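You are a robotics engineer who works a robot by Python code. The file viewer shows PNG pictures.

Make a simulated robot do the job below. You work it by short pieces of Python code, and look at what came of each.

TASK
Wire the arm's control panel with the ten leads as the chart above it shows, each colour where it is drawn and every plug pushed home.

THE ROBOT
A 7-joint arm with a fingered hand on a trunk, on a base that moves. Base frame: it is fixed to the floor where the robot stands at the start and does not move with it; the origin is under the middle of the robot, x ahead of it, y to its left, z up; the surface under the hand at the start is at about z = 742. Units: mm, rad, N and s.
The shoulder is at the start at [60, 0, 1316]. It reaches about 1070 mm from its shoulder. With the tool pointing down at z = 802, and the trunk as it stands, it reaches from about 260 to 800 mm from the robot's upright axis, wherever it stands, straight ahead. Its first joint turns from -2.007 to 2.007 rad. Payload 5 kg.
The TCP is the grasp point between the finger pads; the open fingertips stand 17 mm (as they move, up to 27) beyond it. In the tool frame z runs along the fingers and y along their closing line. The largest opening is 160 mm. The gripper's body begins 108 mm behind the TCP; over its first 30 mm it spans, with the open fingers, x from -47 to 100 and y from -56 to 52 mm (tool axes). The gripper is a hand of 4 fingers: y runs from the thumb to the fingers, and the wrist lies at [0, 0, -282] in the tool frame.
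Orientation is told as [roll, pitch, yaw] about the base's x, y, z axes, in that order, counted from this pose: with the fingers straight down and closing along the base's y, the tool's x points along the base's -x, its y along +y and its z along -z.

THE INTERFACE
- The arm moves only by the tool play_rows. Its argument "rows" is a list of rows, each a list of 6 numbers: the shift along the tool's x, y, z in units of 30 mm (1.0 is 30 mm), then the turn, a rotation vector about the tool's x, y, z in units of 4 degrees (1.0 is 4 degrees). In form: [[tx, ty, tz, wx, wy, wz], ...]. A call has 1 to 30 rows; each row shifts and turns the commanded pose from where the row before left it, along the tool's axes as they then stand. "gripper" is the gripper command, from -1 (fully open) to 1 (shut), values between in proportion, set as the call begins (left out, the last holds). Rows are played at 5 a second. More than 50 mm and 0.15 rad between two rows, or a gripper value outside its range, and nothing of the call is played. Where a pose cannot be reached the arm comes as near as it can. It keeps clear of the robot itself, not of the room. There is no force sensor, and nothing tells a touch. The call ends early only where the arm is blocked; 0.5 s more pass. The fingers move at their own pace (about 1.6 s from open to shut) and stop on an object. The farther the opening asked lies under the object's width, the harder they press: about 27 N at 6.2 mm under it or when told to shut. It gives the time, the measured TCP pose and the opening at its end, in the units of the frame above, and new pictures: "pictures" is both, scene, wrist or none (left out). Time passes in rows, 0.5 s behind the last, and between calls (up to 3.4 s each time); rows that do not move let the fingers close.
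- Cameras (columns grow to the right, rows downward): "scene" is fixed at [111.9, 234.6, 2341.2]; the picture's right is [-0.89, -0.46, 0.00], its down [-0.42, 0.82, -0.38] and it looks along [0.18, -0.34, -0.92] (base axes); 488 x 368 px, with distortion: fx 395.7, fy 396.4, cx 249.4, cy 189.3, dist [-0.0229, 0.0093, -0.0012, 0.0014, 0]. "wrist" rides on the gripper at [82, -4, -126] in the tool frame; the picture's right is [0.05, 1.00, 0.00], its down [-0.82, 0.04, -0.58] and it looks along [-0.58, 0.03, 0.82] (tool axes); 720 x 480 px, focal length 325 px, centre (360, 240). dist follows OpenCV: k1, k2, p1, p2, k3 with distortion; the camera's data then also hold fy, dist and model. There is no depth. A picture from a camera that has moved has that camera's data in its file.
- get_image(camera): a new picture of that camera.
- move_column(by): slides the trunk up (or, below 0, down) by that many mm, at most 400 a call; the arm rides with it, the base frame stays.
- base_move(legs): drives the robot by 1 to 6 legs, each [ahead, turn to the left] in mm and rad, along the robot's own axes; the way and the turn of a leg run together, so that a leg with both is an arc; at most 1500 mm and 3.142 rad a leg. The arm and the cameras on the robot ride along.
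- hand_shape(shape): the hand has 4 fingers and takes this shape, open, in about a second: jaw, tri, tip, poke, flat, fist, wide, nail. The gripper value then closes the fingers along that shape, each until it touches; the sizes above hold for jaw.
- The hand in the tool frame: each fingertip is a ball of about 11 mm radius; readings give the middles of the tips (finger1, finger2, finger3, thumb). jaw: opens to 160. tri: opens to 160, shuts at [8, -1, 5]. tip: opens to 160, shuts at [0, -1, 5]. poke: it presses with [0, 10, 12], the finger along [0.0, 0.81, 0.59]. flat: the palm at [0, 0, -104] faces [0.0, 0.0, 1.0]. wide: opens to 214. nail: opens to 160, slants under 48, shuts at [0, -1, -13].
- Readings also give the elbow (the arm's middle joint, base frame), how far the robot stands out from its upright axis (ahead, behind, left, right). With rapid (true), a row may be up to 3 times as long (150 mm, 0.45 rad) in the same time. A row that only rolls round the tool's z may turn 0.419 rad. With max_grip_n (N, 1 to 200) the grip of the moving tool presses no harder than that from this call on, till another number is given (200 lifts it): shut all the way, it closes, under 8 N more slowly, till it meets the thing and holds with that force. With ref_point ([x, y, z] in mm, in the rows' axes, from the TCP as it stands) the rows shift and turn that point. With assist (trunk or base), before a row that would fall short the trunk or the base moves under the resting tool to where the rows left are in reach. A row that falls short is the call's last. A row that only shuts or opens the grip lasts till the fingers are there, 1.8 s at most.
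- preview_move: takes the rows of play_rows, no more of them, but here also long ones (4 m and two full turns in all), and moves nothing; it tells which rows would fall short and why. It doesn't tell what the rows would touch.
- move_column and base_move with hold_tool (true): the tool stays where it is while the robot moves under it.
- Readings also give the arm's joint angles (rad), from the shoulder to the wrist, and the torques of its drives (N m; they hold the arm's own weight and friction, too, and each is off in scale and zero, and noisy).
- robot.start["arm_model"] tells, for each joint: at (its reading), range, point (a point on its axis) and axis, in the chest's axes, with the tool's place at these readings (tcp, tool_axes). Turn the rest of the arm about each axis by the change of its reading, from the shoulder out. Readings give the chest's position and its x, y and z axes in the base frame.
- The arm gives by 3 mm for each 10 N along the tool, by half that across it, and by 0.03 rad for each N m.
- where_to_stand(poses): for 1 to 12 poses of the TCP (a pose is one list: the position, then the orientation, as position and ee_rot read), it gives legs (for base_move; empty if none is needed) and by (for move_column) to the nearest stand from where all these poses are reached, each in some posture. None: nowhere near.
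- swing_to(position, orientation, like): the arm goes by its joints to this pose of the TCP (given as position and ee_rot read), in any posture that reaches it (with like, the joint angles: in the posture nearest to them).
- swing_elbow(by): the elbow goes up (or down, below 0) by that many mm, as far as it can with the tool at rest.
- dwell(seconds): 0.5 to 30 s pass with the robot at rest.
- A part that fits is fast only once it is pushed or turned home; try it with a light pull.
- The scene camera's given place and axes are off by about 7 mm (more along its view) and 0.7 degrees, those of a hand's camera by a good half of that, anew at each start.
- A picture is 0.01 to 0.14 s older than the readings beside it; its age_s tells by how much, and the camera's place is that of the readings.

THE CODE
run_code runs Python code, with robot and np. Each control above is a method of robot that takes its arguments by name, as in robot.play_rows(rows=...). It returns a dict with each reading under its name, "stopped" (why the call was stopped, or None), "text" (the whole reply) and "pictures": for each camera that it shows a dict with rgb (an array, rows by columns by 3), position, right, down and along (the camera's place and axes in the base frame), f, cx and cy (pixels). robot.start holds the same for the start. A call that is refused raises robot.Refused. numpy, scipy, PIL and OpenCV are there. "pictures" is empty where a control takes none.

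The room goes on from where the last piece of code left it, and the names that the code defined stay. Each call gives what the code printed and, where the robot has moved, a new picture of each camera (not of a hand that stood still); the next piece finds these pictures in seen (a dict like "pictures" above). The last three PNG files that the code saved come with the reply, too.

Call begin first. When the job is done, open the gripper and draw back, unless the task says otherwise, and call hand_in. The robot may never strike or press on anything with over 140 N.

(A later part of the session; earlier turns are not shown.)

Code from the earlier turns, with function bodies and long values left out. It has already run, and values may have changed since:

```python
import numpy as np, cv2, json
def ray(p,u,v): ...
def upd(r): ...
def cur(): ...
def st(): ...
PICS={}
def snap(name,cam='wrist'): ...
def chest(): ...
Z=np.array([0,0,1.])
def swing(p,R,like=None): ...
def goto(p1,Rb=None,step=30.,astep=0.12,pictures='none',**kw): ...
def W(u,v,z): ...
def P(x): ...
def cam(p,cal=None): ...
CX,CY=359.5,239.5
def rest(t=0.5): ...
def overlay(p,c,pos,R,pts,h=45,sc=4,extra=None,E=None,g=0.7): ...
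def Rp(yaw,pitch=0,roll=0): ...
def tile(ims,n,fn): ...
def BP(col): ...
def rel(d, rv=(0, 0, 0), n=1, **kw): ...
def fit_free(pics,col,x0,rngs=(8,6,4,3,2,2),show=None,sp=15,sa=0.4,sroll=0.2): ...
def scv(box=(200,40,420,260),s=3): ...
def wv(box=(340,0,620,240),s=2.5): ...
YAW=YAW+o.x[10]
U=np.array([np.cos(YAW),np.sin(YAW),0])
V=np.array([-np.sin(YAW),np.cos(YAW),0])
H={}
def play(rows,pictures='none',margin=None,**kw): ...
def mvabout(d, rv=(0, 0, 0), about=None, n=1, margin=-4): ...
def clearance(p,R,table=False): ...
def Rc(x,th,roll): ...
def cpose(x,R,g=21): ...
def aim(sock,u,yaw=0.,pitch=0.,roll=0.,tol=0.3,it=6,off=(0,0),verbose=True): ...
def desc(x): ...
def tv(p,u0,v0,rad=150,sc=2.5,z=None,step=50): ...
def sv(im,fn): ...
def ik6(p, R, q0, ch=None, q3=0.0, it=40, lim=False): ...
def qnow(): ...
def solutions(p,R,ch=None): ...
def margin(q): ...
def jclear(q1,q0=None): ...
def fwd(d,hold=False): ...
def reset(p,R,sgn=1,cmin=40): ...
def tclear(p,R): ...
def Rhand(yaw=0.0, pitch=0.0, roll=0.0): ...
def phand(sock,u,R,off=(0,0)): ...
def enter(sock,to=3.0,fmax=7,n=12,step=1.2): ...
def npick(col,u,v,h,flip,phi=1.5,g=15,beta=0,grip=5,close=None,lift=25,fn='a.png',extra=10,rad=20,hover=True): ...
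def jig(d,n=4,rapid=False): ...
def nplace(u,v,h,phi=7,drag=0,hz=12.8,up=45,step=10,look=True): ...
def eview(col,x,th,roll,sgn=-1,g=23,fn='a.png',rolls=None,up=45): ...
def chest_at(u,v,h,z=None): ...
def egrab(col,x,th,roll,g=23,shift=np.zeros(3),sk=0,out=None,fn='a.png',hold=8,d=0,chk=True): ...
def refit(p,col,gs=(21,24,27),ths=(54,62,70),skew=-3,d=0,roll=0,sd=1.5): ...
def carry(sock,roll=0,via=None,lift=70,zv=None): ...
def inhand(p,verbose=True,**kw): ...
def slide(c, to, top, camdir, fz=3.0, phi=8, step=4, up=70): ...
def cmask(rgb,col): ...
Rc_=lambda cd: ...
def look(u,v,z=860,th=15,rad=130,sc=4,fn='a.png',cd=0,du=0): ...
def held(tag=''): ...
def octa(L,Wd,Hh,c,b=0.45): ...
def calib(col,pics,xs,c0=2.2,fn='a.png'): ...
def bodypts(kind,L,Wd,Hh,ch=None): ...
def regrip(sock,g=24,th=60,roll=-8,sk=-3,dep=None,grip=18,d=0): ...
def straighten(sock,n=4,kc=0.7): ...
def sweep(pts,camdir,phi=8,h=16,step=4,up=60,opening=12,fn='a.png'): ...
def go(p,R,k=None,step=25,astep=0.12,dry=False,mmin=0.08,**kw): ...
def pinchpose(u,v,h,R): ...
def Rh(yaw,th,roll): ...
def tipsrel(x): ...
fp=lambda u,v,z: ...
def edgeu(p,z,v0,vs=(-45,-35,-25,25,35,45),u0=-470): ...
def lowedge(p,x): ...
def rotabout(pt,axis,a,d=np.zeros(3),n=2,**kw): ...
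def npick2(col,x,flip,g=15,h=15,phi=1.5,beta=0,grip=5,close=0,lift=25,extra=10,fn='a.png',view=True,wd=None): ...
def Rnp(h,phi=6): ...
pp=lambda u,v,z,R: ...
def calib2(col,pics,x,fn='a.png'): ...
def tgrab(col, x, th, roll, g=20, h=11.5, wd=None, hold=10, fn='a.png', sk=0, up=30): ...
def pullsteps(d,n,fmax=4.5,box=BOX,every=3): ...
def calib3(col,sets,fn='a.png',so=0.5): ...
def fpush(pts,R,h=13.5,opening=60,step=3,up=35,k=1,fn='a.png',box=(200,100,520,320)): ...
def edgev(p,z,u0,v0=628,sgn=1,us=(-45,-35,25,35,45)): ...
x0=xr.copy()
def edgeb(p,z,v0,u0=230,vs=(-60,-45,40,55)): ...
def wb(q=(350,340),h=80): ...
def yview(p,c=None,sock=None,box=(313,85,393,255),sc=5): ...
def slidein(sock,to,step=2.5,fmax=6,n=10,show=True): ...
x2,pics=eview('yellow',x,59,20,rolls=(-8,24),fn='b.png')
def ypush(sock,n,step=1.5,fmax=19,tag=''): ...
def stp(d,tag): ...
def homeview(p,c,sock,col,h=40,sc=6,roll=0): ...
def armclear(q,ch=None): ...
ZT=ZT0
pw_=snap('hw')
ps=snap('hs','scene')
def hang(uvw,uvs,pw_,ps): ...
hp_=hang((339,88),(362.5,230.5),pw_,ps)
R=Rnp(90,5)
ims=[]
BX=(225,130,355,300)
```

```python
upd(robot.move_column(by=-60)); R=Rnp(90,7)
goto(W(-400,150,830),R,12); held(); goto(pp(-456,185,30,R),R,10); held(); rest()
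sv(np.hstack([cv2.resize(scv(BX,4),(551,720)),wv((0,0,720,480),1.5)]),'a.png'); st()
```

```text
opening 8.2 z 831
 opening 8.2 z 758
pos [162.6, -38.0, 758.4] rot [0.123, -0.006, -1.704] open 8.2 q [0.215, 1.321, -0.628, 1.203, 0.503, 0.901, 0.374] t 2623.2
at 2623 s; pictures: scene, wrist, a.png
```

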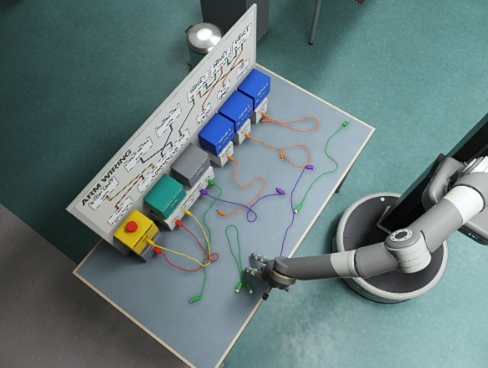

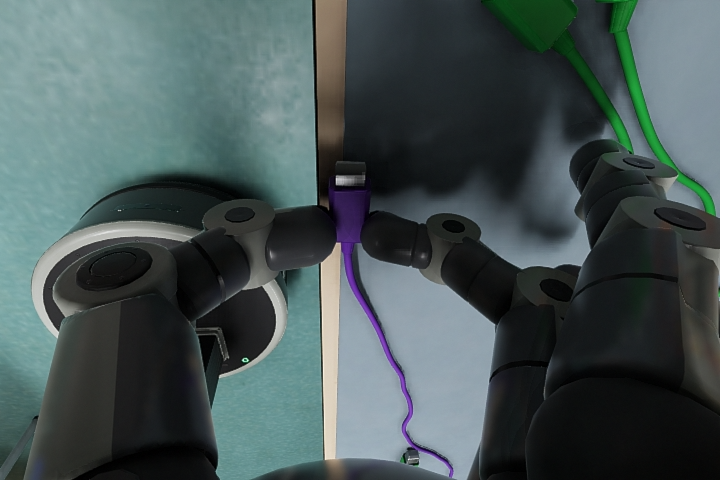

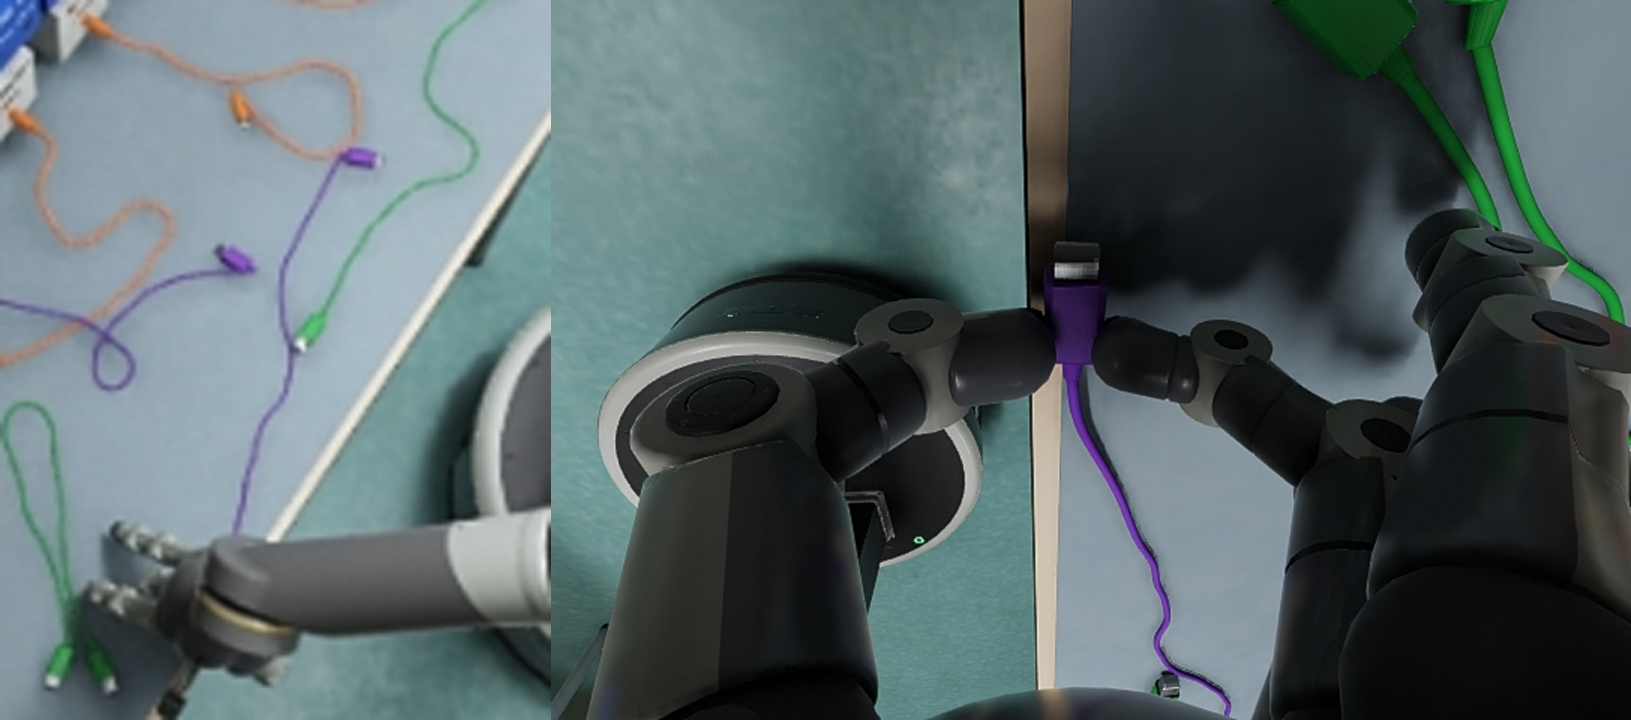

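```python
x=nplace(-459,170,87,phi=7,hz=14.5); print(desc(x), edgeu(PICS['pl'],ZT,185))
```

```text
tips [13.5 16.9 18.8 15.4] [-1.4 -0.8  6.4]
plug purple P [-466.74  194.34  747.7 ] yaw 106.5 pitch,roll [ 0.01 -0.01] bias 0.35 n 86 med 0.26
(-466.7,194.3) h106.5 [-469.4 -469.3 -469.2 -469.1 -469.1 -469.1]
at 2629 s; pictures: scene, wrist, b.png
```

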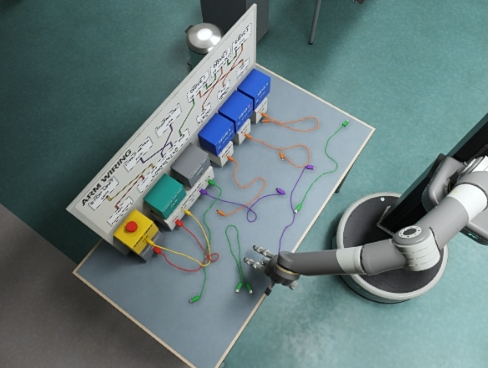

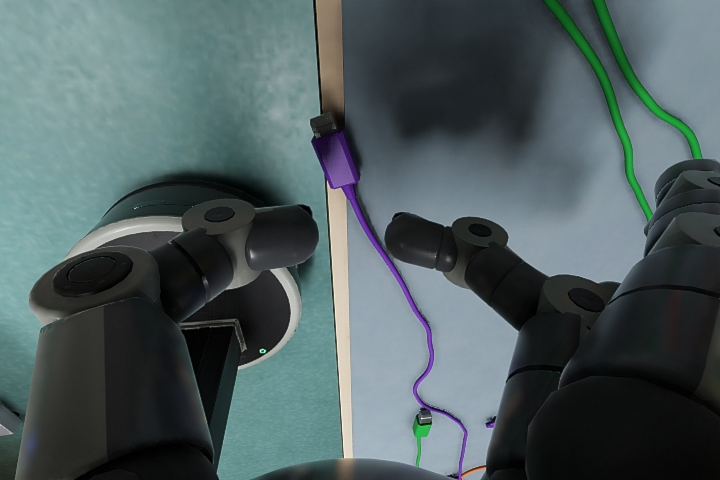

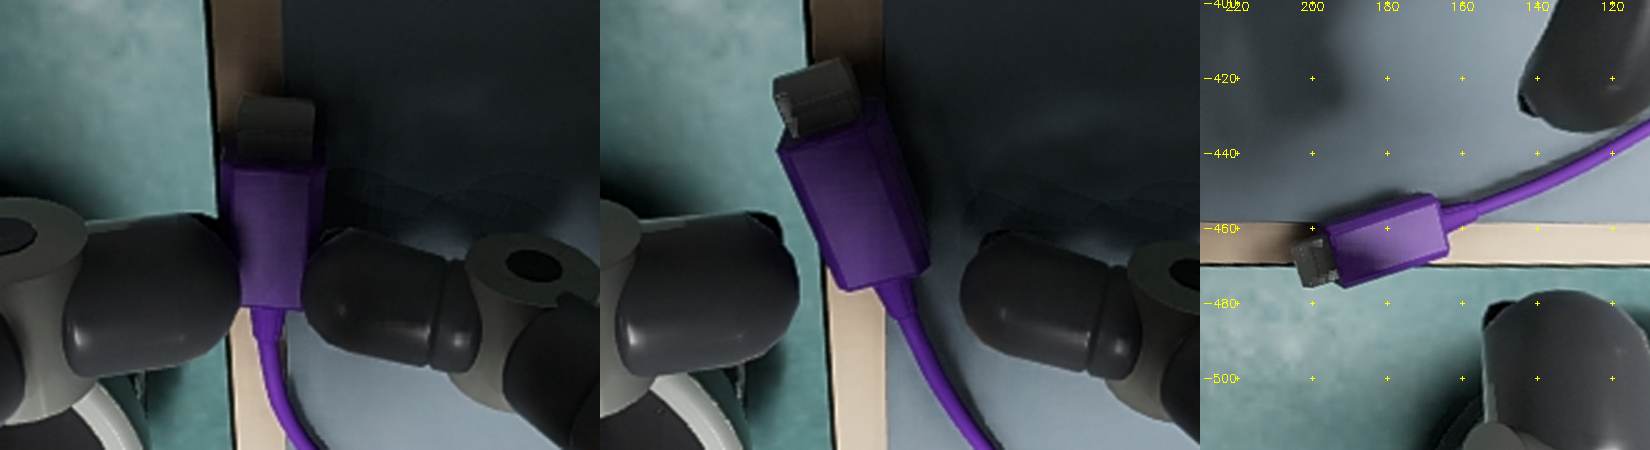

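```python
goto(cur()[0]+Z*160,cur()[1]); fwd(150,hold=True)
upd(robot.hand_shape(shape='tip'))
x0=x.copy(); x0[3]=YAW+np.radians(98); R=Rc(x0,58,-30); reset(cpose(x0,R,23)*[1,1,0]+Z*930,R,-1)
x,pics=eview('purple',x,58,-9); print(edgeu(pics[1],x[2]-6,P(x[:3])[1])); print(chest()[0])
```

```text
base [-856.64 -280.27] 89.2 None []
to [ 1.16  0.81  0.    2.3  -0.6  -1.31  1.34] clear (np.float64(91.0), array([-466.,   56.,  860.]), array([-321.,  172.,  949.]))
Traceback (most recent call last):
  File "code330", line 3, in <module>
    x0=x.copy(); x0[3]=YAW+np.radians(98); R=Rc(x0,58,-30); reset(cpose(x0,R,23)*[1,1,0]+Z*930,R,-1)
                                                            ~~~~~^^^^^^^^^^^^^^^^^^^^^^^^^^^^^^^^^^^
  File "code111", line 6, in reset
    swing(p,R,q); st()
    ~~~~~^^^^^^^
  File "code13", line 7, in swing
    r=upd(robot.swing_to(position=[float(x) for x in p],orientation=[float(x) for x in R2rpy(R)],**kw))
          ~~~~~~~~~~~~~~^^^^^^^^^^^^^^^^^^^^^^^^^^^^^^^^^^^^^^^^^^^^^^^^^^^^^^^^^^^^^^^^^^^^^^^^^^^^^^
Refused: it found no way there; nothing moved
at 2635 s; pictures: scene, wrist
```

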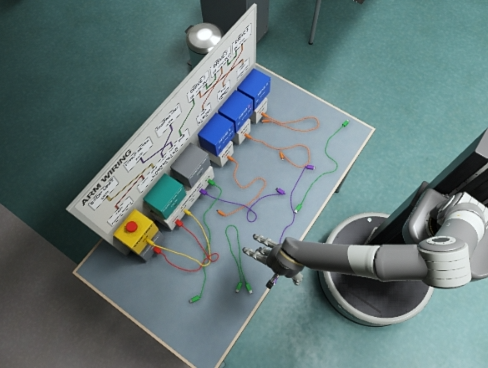

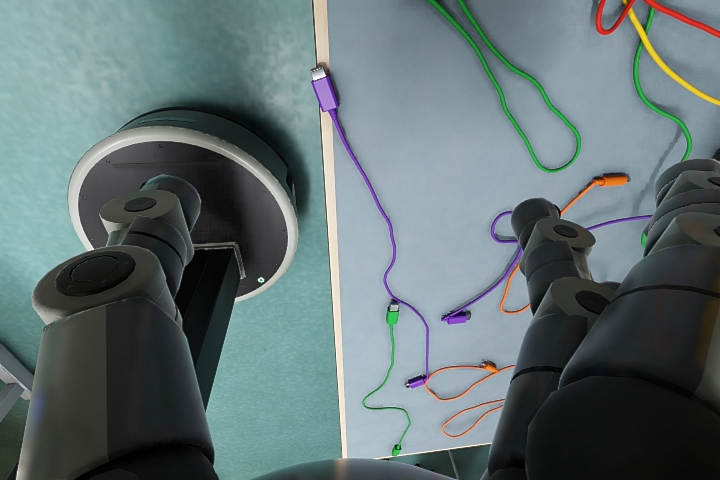

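```python
def reset2(p,R,sgn,zs=(930,980,1030,1080,880,1130),starts=(0,-60,-110,60)):
    p0,R0_=cur()
    for dz in starts:
        if p0[2]+dz<830: continue
        q0,e=ik6(p0+Z*dz,R0_,qnow(),None,q3=qnow()[2],it=60)
        for z in zs:
            pt=np.array([p[0],p[1],z]); sol=[s for s in solutions(pt,R) if s[5]*sgn>0 and margin(s)>0.08]
            if not sol: continue
            c=jclear(sol[0],q0)
            if c[0]>45 and c[1][2]>min(z,p0[2]+dz)-38:
                if dz: goto(p0+Z*dz,R0_)
                try: swing(pt,R,sol[0]); print('swung',z,c); st(); return
                except robot.Refused as e: print('refused',dz,z)
    raise RuntimeError('no swing')
reset2(cpose(x0,R,23),R,-1)
x,pics=eview('purple',x,58,-9); print(edgeu(pics[1],x[2]-6,P(x[:3])[1])); print(chest()[0])
```

```text
swung 1030 (np.float64(163.0), array([-466.,   63.,  927.]), array([-322.,  170., 1030.]))
pos [148.6, -53.7, 1029.5] rot [0.886, 0.827, -0.892] open 160.0 q [1.164, 0.515, 0.005, 2.377, -0.757, -1.164, 1.51] t 2639.2
plug purple P [-466.51  197.61  743.72] yaw 107.9 pitch,roll [ -3.18 -10.47] n 125 med 0.2 sd [0.12 0.1  0.22] [0.42 0.76 1.95]
[-467.9 -467.9 -463.2 -468.3 -468.2 -468. ]
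[-295.5 -448.  1202.9]
at 2649 s; pictures: scene, wrist, a.png
```

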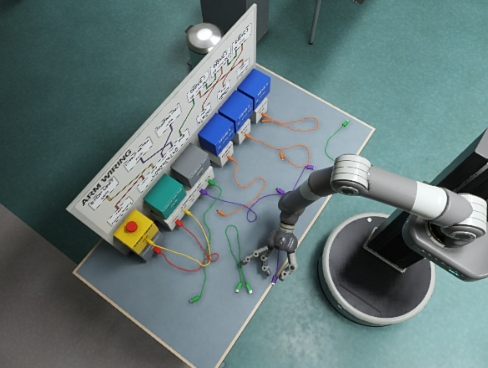

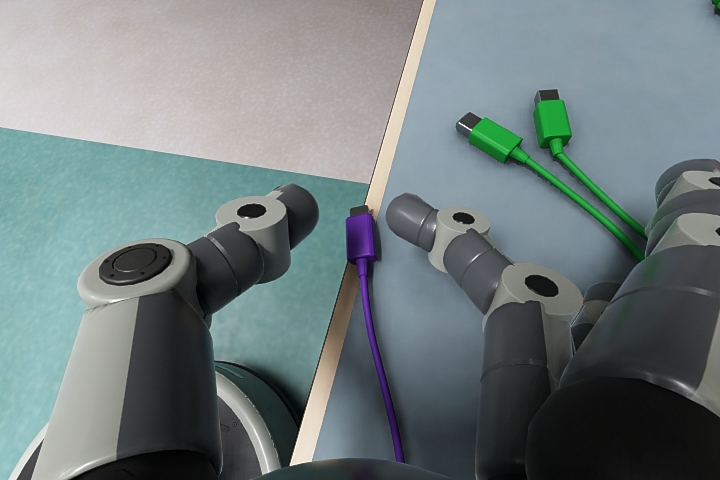

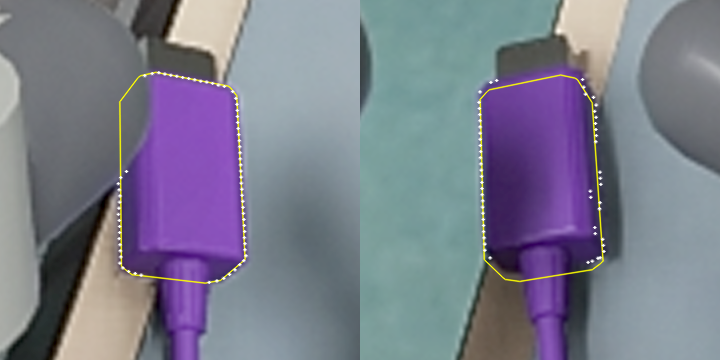

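```python
res=[]
for z in (744,747,750):
  for rl in (0,):
    x1=x.copy(); x1[2]=z; x1[4:]=[0,np.radians(rl)]; x1[:3]-=V*(z-743.7)*0.9
    y=fit_free(pics,'purple',x1,rngs=(6,4,3,2,2),sa=0.03,sroll=0.05); res.append(y)
y=res[1]
tile([overlay(p,cam(p),y[:3],Rp(*y[3:6]),BP('purple'),h=45,sc=8) for p in pics],2,'a.png')
for z in (738,741,744): print(z,edgeu(pics[0],z,170,vs=(60,80,100)),edgeu(pics[1],z,170,vs=(-50,-40,60,80,100)))
```

```text
plug purple P [-466.52  197.61  743.75] yaw 107.9 pitch,roll [ -3.04 -10.27] n 124 med 0.19 sd [0.12 0.1  0.22] [0.4  0.76 1.95]
plug purple P [-466.52  197.59  743.76] yaw 107.9 pitch,roll [ -3.06 -10.11] n 125 med 0.19 sd [0.12 0.1  0.22] [0.4  0.76 1.96]
plug purple P [-466.53  197.6   743.76] yaw 107.9 pitch,roll [ -3.01 -10.3 ] n 124 med 0.2 sd [0.12 0.1  0.22] [0.4  0.76 1.97]
738 [-469.  -469.1 -469. ] [-467.9 -467.9 -468.1 -468.1 -467.9]
741 [-470.3 -470.3 -470.2] [-467.2 -467.1 -467.2 -467.2 -467.2]
744 [-471.4 -471.4 -471.5] [-466.4 -466.3 -466.3 -466.3 -466.6]
at 2649 s; pictures: a.png
```

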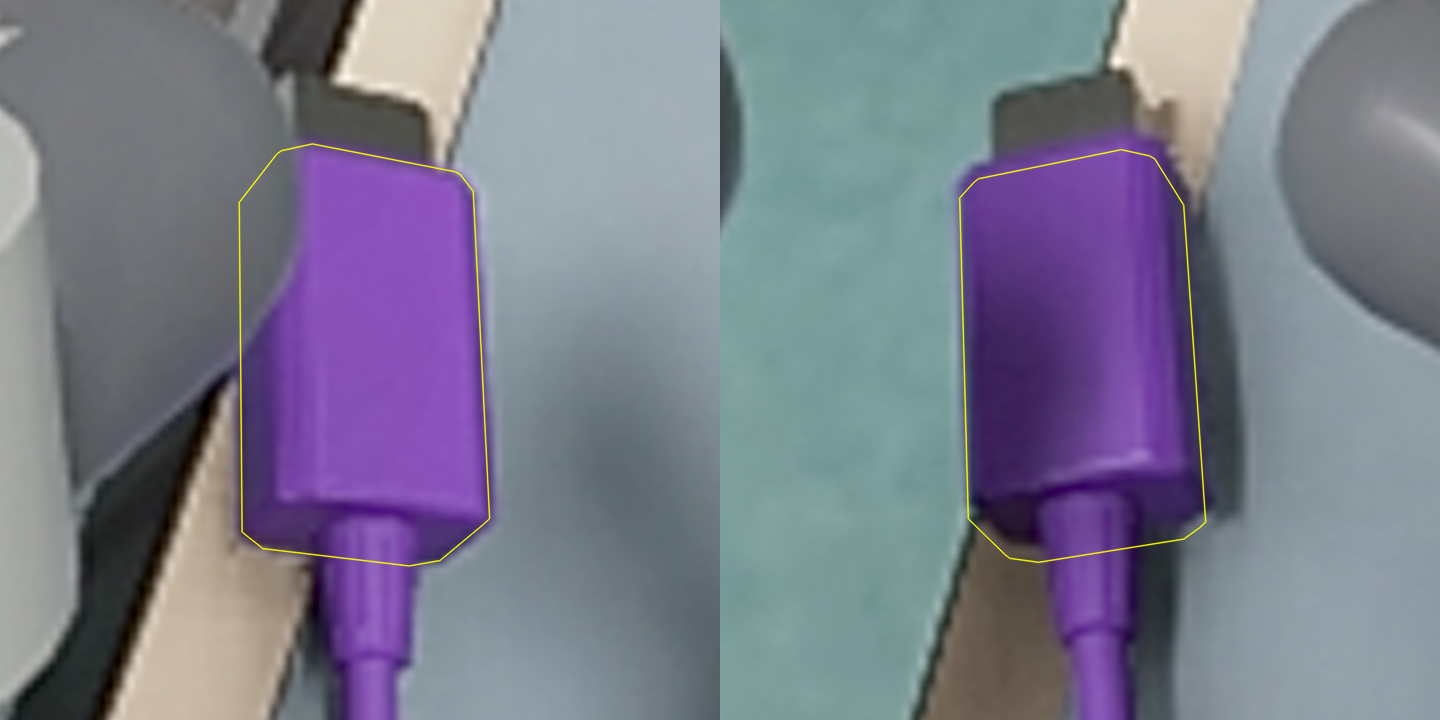

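```python
x=y.copy(); x[4:]=0; x[:3]+=V*0.8
egrab('purple',x,58,-9,g=23.5,shift=Z*2.5,sk=-9,out=-U*0.5,hold=9)
```

```text
table clearance [ 31.  66.  17.  40.   2. -11.  11.  43.  21.  24.]
tips [68.6 12.6 18.9  3.2] [-0.5  1.3  6.1]
26.1 [[29.1, 110.1, -3.9], [-1.0, 23.8, 5.9], [-29.8, 112.0, -4.9], [-0.2, -24.2, 2.7]] [2.1 1.3 7.4]
14.2 [[30.0, 95.0, 3.7], [0.5, 15.0, 6.0], [-30.7, 94.8, 4.2], [0.2, -21.2, 4.6]]
   in hand: g 19.9 d 2.8 th 62.8 skew -9.4 y -3.4 [140, 70, -0.26, 0.13]
at 2668 s; pictures: scene, wrist, a.png
```

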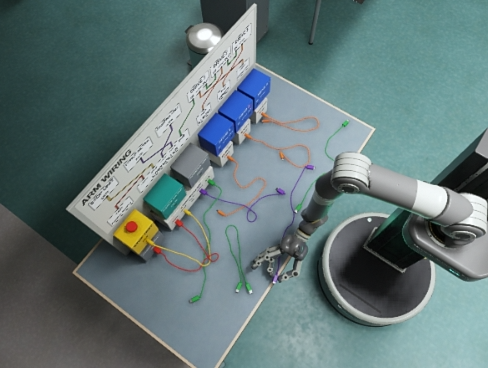

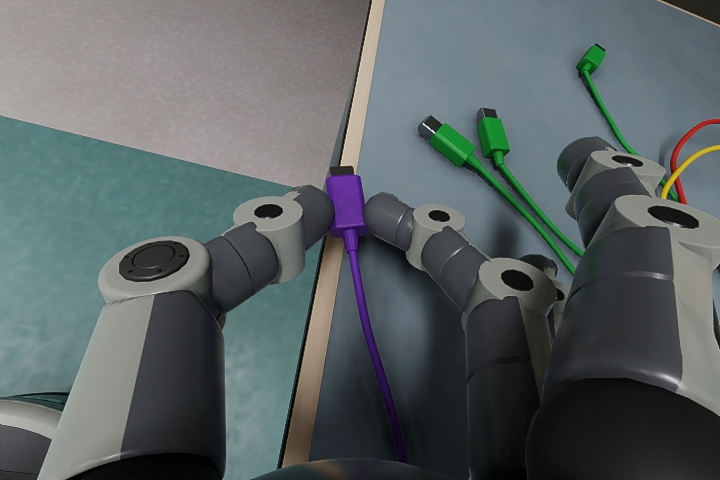

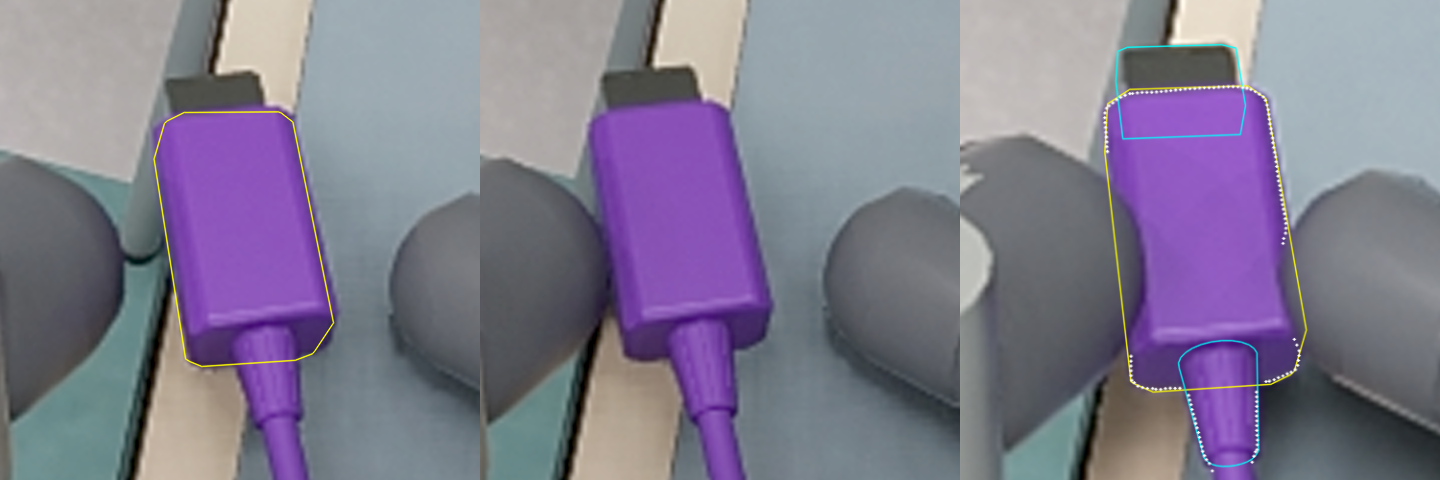

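```python
im=refit(PICS['h0'],'purple',gs=(19,22),ths=(56,63),skew=-9,d=2,roll=0); print(H['txt'])
R=Rhand(roll=0); pg=phand('cc',0,R)
for v in (-280,-180,-100):
    print(v,[(s.round(2),round(margin(s),2)) for s in solutions(pg,R,chest_at(-856,v,89))][:2])
print('hand roll',np.degrees(np.arcsin(R[2,1])),clearance(phand('cc',9,R),R),tclear(phand('cc',9,R),R))
rel(Z*80+U*15,n=6); held(); fwd(120,hold=True); held(); sv(im,'a.png')
```

```text
[(0.12, np.float64(19.8)), (0.12, np.float64(19.7)), (0.12, np.float64(20.0)), (0.12, np.float64(19.9))]
   in hand: g 19.8 d 2.4 th 64.5 skew -9.1 y -3.4 [140, 69, -0.15, 0.13]
g 19.8 d 2.4 th 64.5 skew -9.1 y -3.4 [140, 69, -0.15, 0.13]
-280 [(array([ 0.97,  1.53,  0.  ,  0.88,  1.46, -0.83,  1.  ]), np.float64(0.85)), (array([ 0.97,  1.53,  0.  ,  0.88, -2.12,  0.83, -2.58]), np.float64(0.42))]
-180 [(array([ 1.11,  1.42,  0.  ,  1.17,  1.14, -0.84,  1.28]), np.float64(0.85)), (array([ 1.11,  1.42,  0.  ,  1.17, -2.44,  0.84, -2.3 ]), np.float64(0.42))]
-100 [(array([ 1.23,  1.37,  0.  ,  1.31,  0.92, -0.86,  1.45]), np.float64(0.73)), (array([ 1.23,  1.37,  0.  ,  1.31, -2.67,  0.86, -2.15]), np.float64(0.19))]
hand roll 1.3923286875998633 (np.float64(13.070820930146205), np.int64(9), np.int64(1)) [158. 138.  63.  80. 101. 109.  97.  44.  72.  68.  13.  67.  13.  88.  34.  49.  42.  54.]
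 opening 14.2 z 866
base [-850.24 -163.02] 89.5 None []
 opening 14.2 z 865
at 2673 s; pictures: scene, wrist, a.png
```

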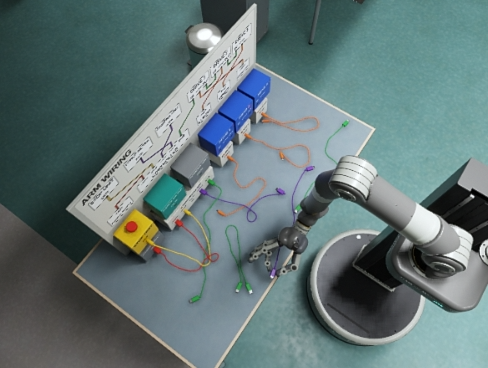

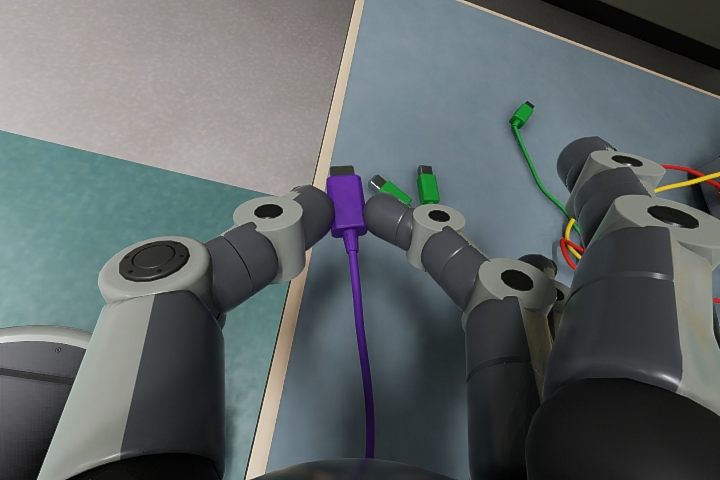

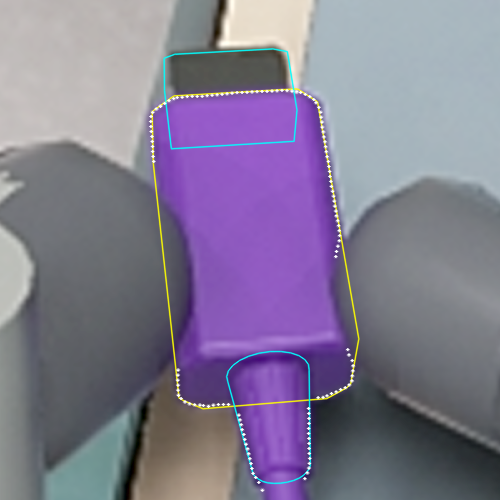

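```python
im=carry('cc',via=[(-330,140,900,50)],lift=30,zv=880)
sv(np.hstack([cv2.resize(im,(720,720)),wv((0,0,720,480),1.5)]),'a.png')
```

```text
in hand: g 20.2 d 2.4 th 63.9 skew -8.9 y -2.6 [130, 71, -0.33, 0.19]
pos [549.2, -165.9, 793.1] rot [0.073, 1.113, 2.921] open 14.0 q [1.285, 1.384, 0.239, 1.297, 1.007, -1.005, 1.258] t 2684.6
tip [-21.27   0.     0.21] roll,up,left [ 1.1 -0.4  0. ] idle -42.3 k 46 | g 20.1 d 2.6 th 64.1 skew -8.9 y -2.7 [133, 70, -0.25, 0.24]
tip [-5.95  0.69 -0.31] roll,up,left [ 1.3 -0.4 -0.1] idle -27.0 k 45 | g 20.0 d 2.5 th 64.1 skew -8.8 y -2.7 [133, 71, -0.3, 0.21]
tip [-5.47  0.14  0.18] roll,up,left [-0.4 -0.7  0.1] idle -26.0 k 45 | g 20.0 d 2.3 th 65.2 skew -8.5 y -2.7 [131, 69, -0.24, 0.17]
at 2686 s; pictures: scene, wrist, a.png
```

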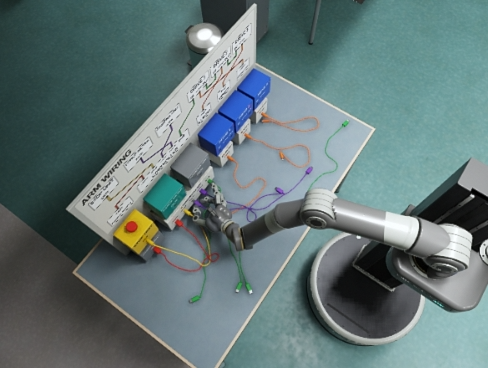

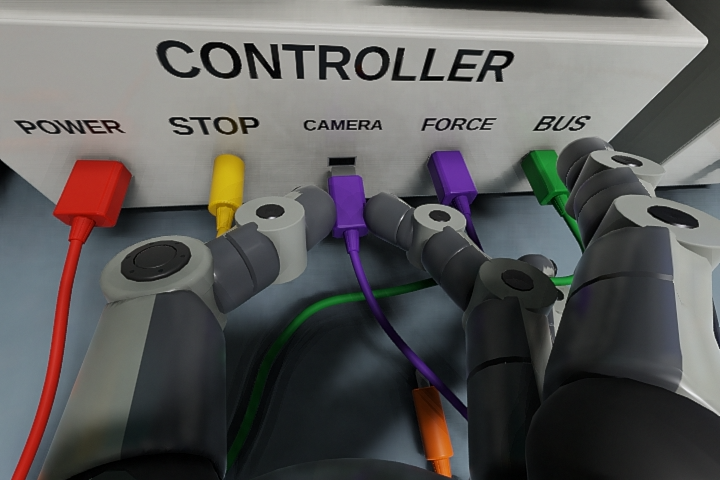

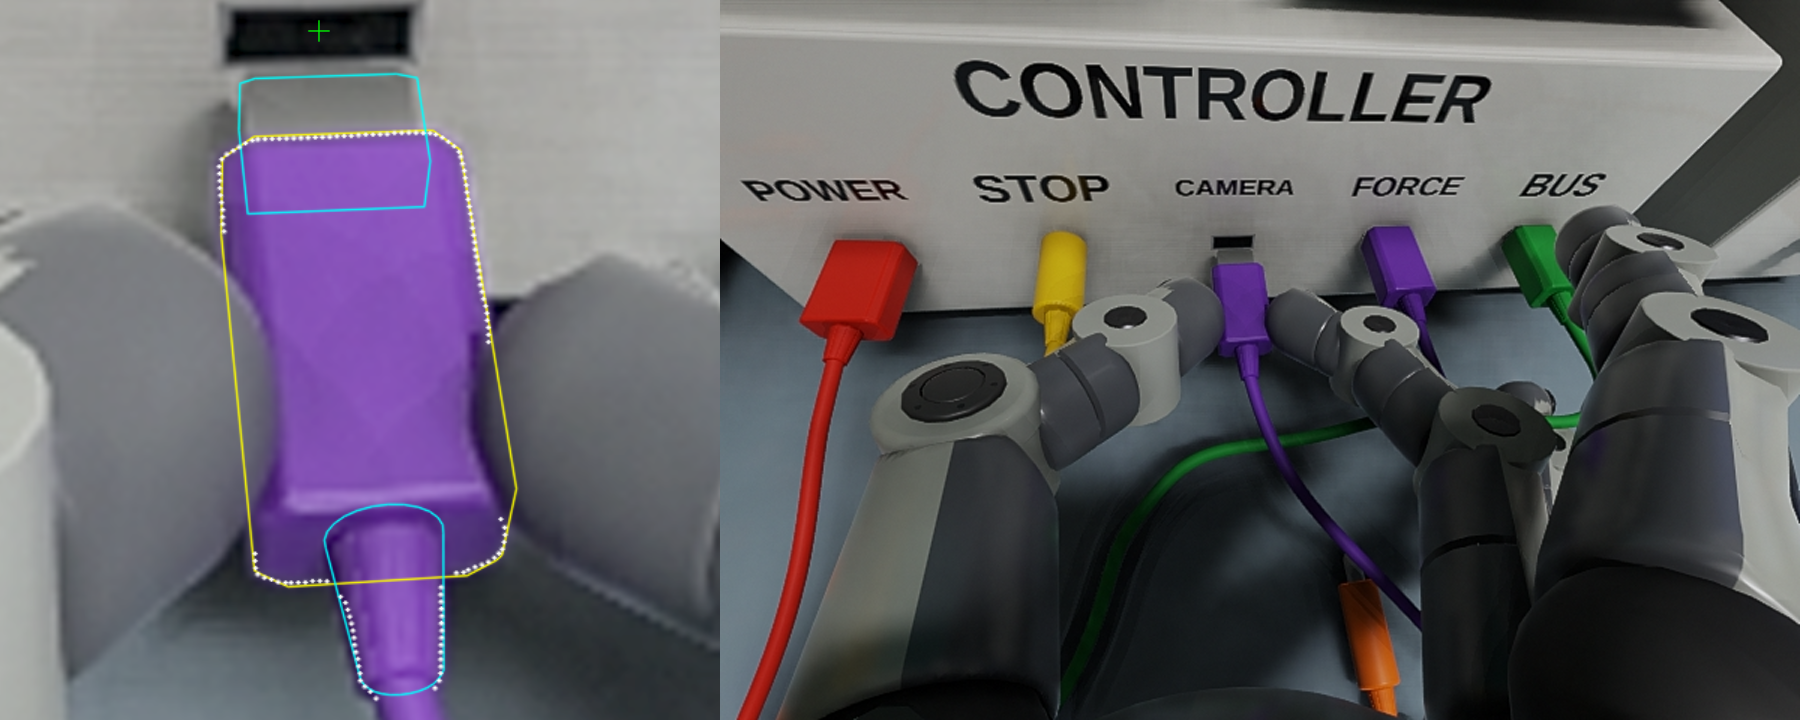

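```python
enter('cc',to=3.5,fmax=6)
```

```text
dep -3.5 e [-3.2  0.4 -0.6] ang [ 0.4 -0.8  0.1] idle -28 F [ 1.1  0.  -0.7] | g 20.0 d 2.6 th 65.3 skew -8.6 y -2.6 [135,  0.14
 dep -2.7 e [-2.8 -0.3 -0. ] ang [ 0.1 -1.1 -0. ] idle -28 F [ 1.3  0.2 -1.2] | g 19.9 d 2.5 th 65.6 skew -8.5 y -2.7 [134,  0.15
 dep -0.9 e [-1.6 -0.3  1.2] ang [ 0.3  2.  -0.6] idle -27 F [ 0.5  1.  -1.4] | g 20.0 d 2.7 th 62.6 skew -7.8 y -2.6 [137,  0.18
 dep 0.2 e [-0.3 -0.4  0.9] ang [ 0.5  2.1 -0.7] idle -25 F [-1.1  0.3 -1. ] | g 19.5 d 2.8 th 62.4 skew -7.7 y -2.5 [135,  0.17
 dep 0.3 e [-0.3 -0.5  1.1] ang [ 1.2  1.9 -0.6] idle -20 F [-4.7 -0.7  1.4] | g 19.4 d 2.9 th 62.6 skew -7.7 y -2.3 [133,  0.2
 dep 0.3 e [-0.3 -0.4  1.1] ang [ 1.9  1.9 -0.7] idle -19 F [-6.1 -0.8  1.6] | g 19.3 d 3.0 th 62.5 skew -7.7 y -2.3 [130,  0.16
at 2691 s; pictures: scene, wrist, a.png
```

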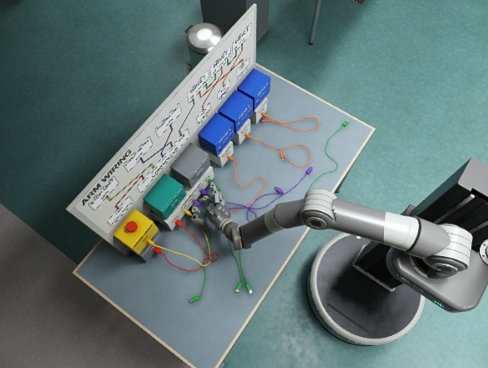

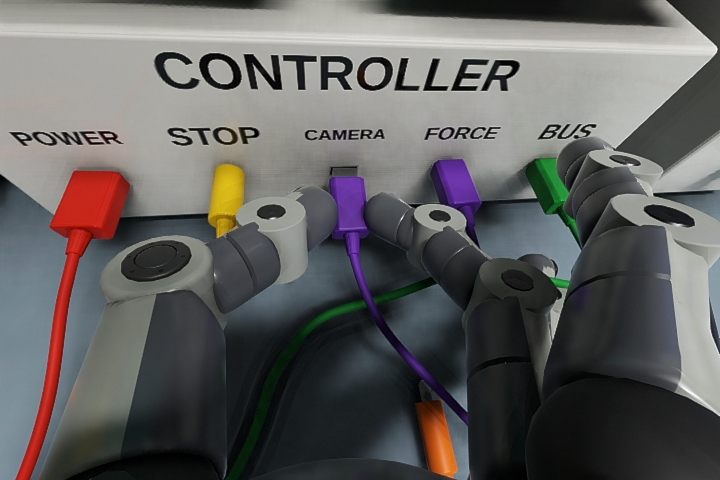

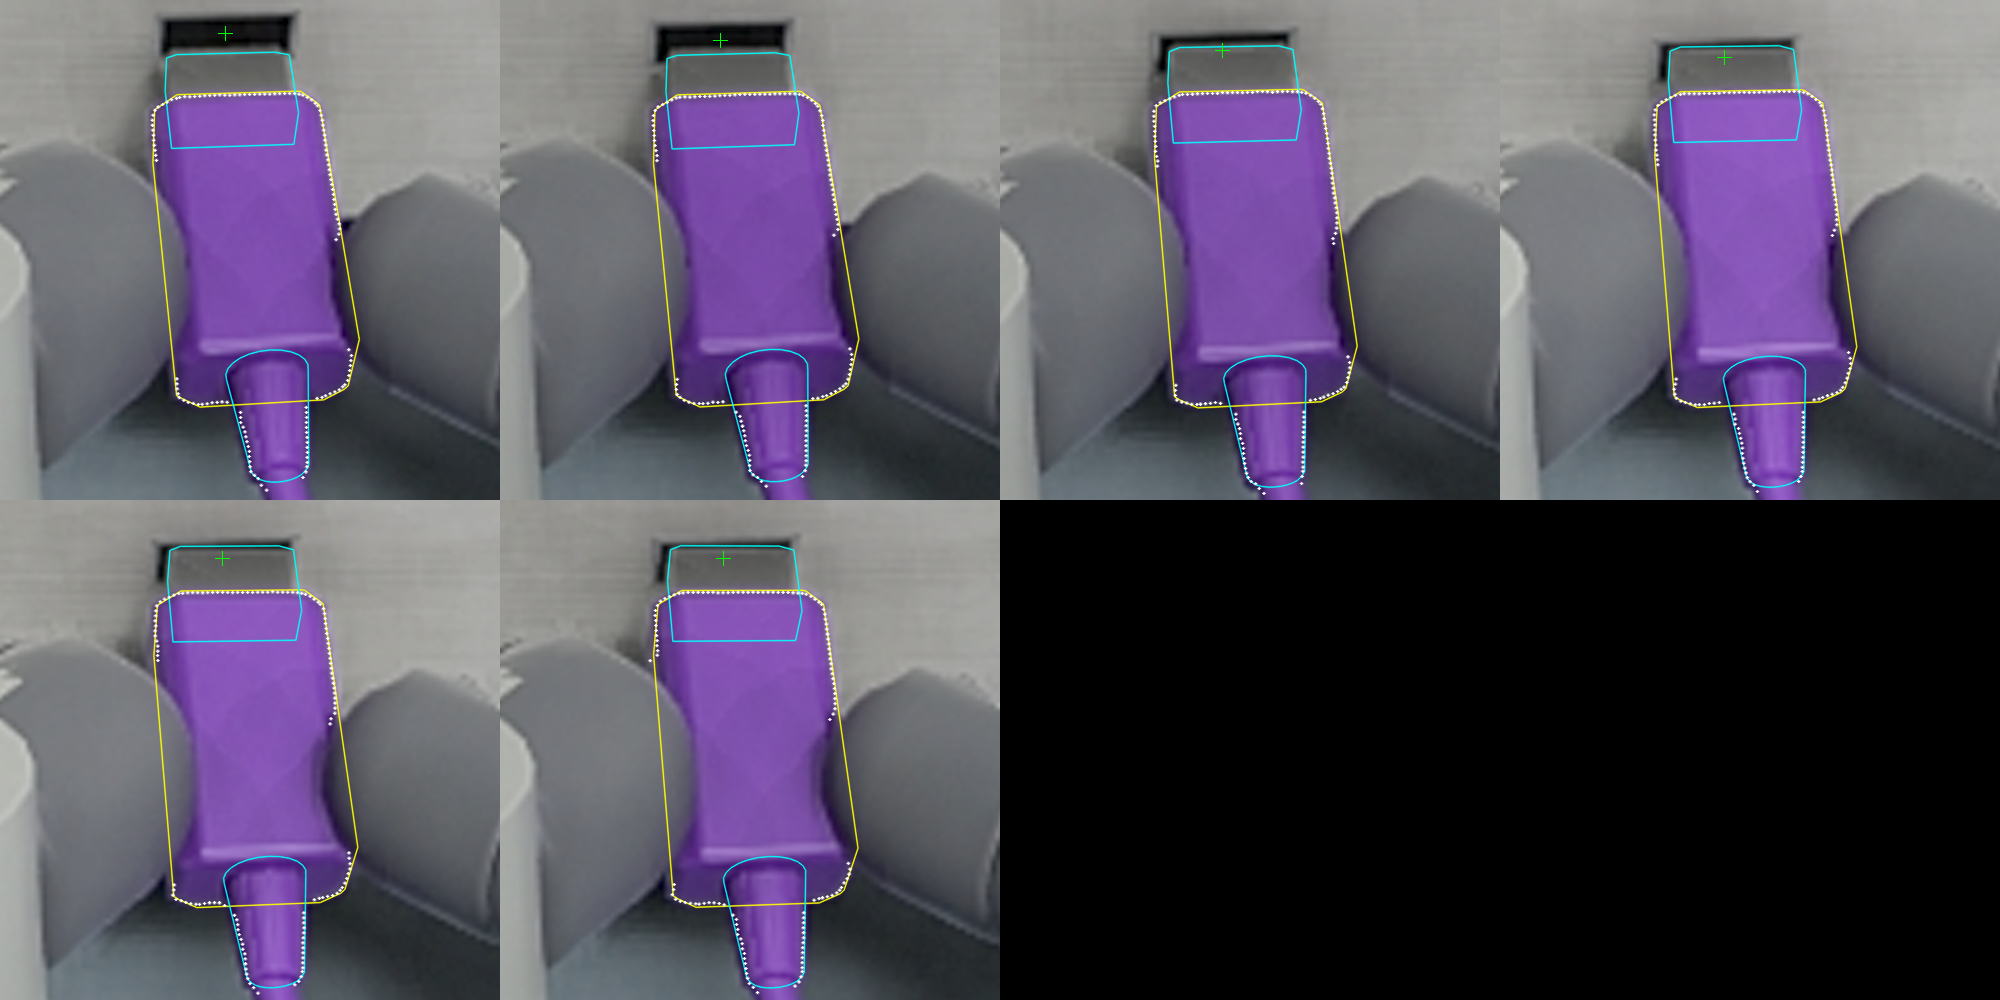

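```python
mvabout([-6,0,0]); play([[0]*6]*2,gripper=1,max_grip_n=12,margin=-3)
aim('cc',-2.5,roll=0,tol=0.25,off=(0.1,-0.15)); enter('cc',to=3.5,fmax=6)
```

```text
tip [-3.55 -1.73  2.03] roll,up,left [ 1.9  2.6 -2.5] idle -41.7 k 45 | g 19.8 d 2.1 th 62.1 skew -5.7 y -2.0 [4, 0, -0.15, 1.0]
Traceback (most recent call last):
  File "code337", line 2, in <module>
    aim('cc',-2.5,roll=0,tol=0.25,off=(0.1,-0.15)); enter('cc',to=3.5,fmax=6)
    ~~~^^^^^^^^^^^^^^^^^^^^^^^^^^^^^^^^^^^^^^^^^^^
  File "code84", line 4, in aim
    im=state(sock,verbose=verbose); e=H['e']-[u,*off]
  File "code83", line 46, in state
    if H['fit']['n']<25: raise RuntimeError('plug not seen')
                         ^^^^^^^^^^^^^^^^^^^^^^^^^^^^^^^^^^^
RuntimeError: plug not seen
at 2692 s; pictures: scene, wrist
```

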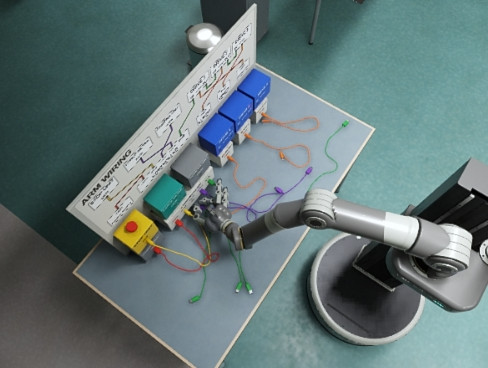

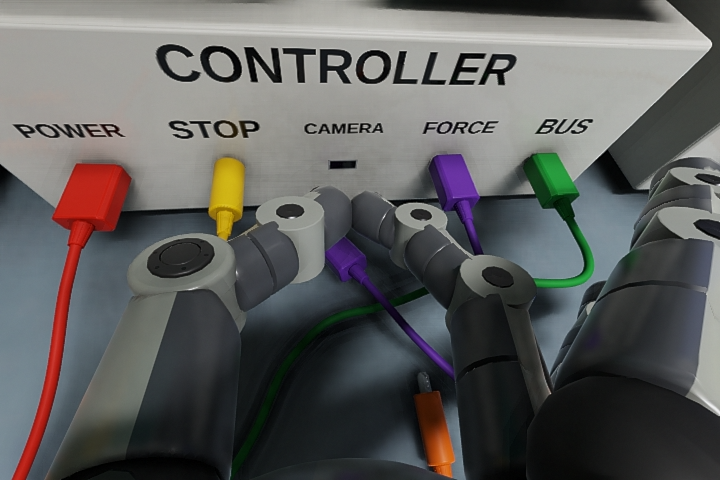

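```python
R=cur()[1]; goto(cur()[0]-U*25+Z*25,R,8,margin=-8); goto(cur()[0]-U*90+Z*80,R,15,margin=-8)
go(W(-200,0,930),Rh(0,42,0),gripper=-1); rest(); p=snap('o'); sv(tv(p,-170,-60,230,2.1),'a.png')
go(W(-330,-200,930),Rh(0,42,0),gripper=-1); rest(); p=snap('o'); sv(tv(p,-290,-220,180,2.6),'b.png')
```

```text
[(1, {'q': array([ 1.88,  0.55,  0.09,  2.42,  0.03, -0.64,  1.64]), 'margin': np.float64(0.08), 'q6min': np.float64(0.52), 'err': np.float64(0.0)})]
preview: every row is in reach | fingertips at the last pose, as now bent (base frame): [[225.0, -560.0, 966.0], [222.0, -526.0, 929.0], [181.0, -554.0, 926.0], [252.0, -345.0, 923.0]]
at 2701 s; pictures: scene, wrist, a.png, b.png
```

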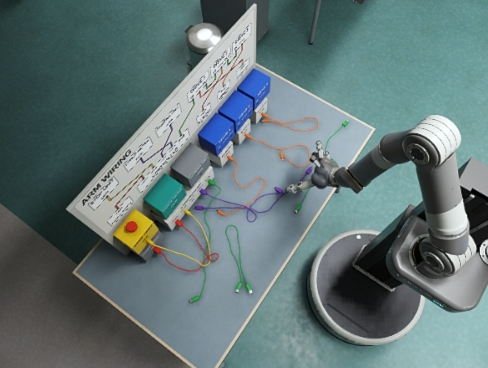

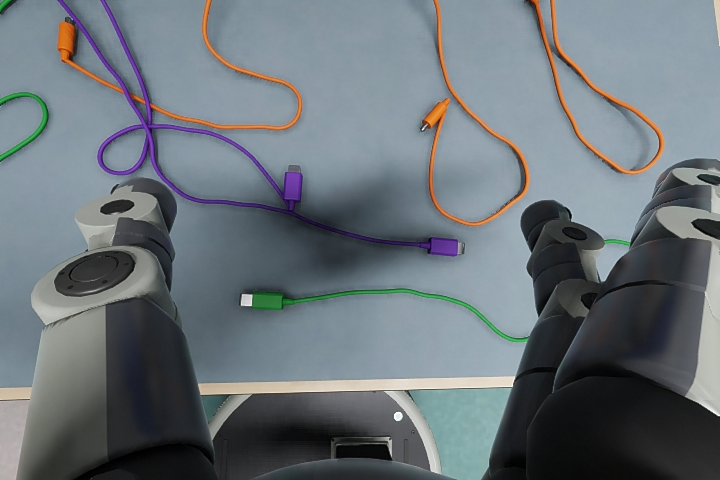

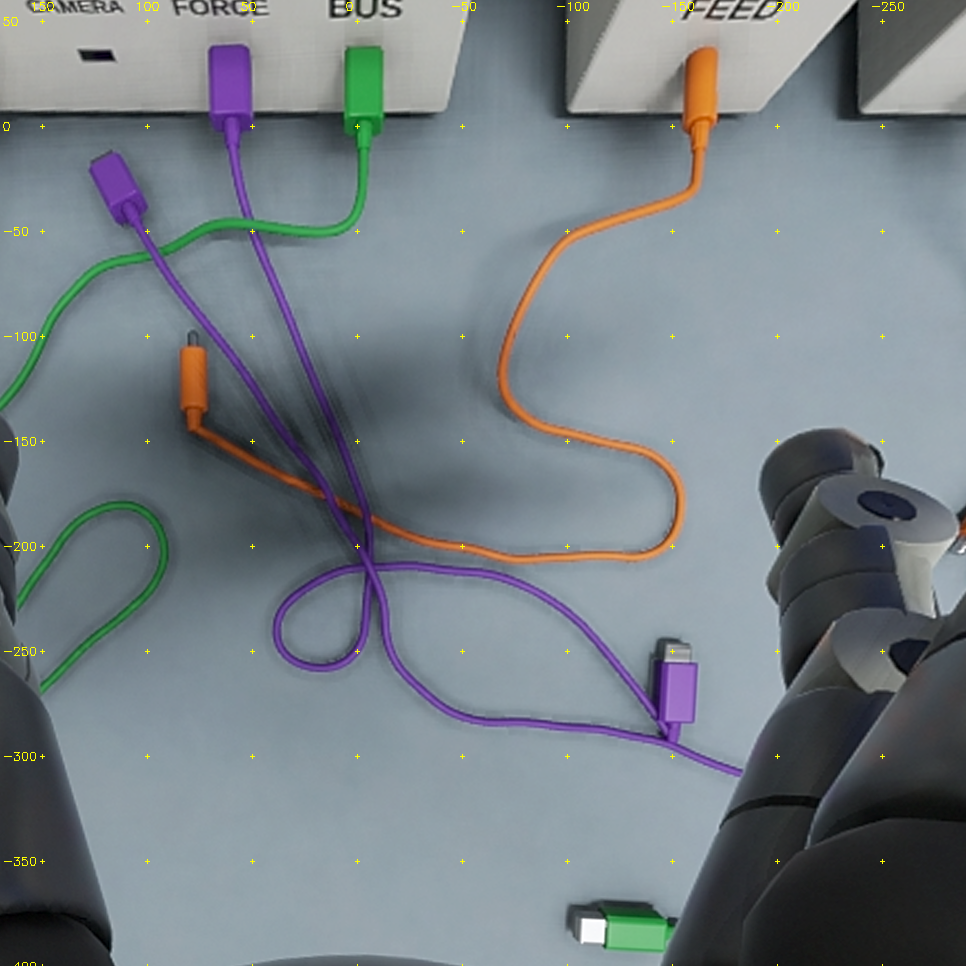

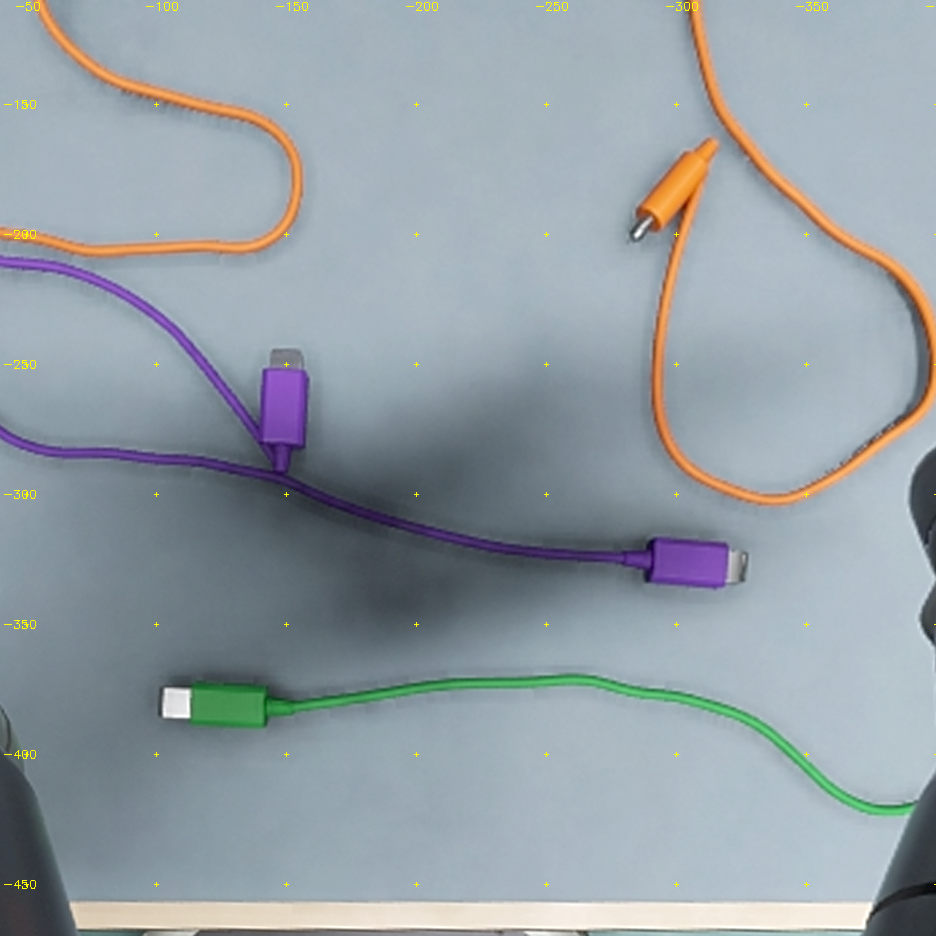

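```python
fwd(-270,hold=True); R=Rc_(90); reset2(W(-340,-280,950),R,+1)
x=npick('purple',-326,-319,-92,0,phi=3,g=17,grip=5,close=0)
```

```text
base [-855.44 -432.93] 89.3 None []
swung 930 (np.float64(159.0), array([-340., -280.,  912.]), array([-321., -172.,  930.]))
pos [213.9, -512.2, 930.4] rot [0.032, 0.0, -1.704] open 159.5 q [1.349, 0.593, -0.031, 1.913, -0.157, 0.696, -0.014] t 2710.3
plug purple P [-327.93 -316.32  747.7 ] yaw -95.0 pitch,roll [-0.01 -4.19] bias -0.04 n 91 med 0.1
plug purple P [-327.33 -315.4   747.7 ] yaw -94.9 pitch,roll [-0.03 -0.02] bias 0.45 n 92 med 0.1
down True [20.5 12.6 19.8 13. ] [-1.2  0.1  2.7]
held 12.3 [[30.1, 99.7, 1.9], [0.3, 15.2, -11.5], [-29.8, 102.5, 1.5], [-0.5, -21.0, -13.7]]
at 2725 s; pictures: scene, wrist, a.png
```

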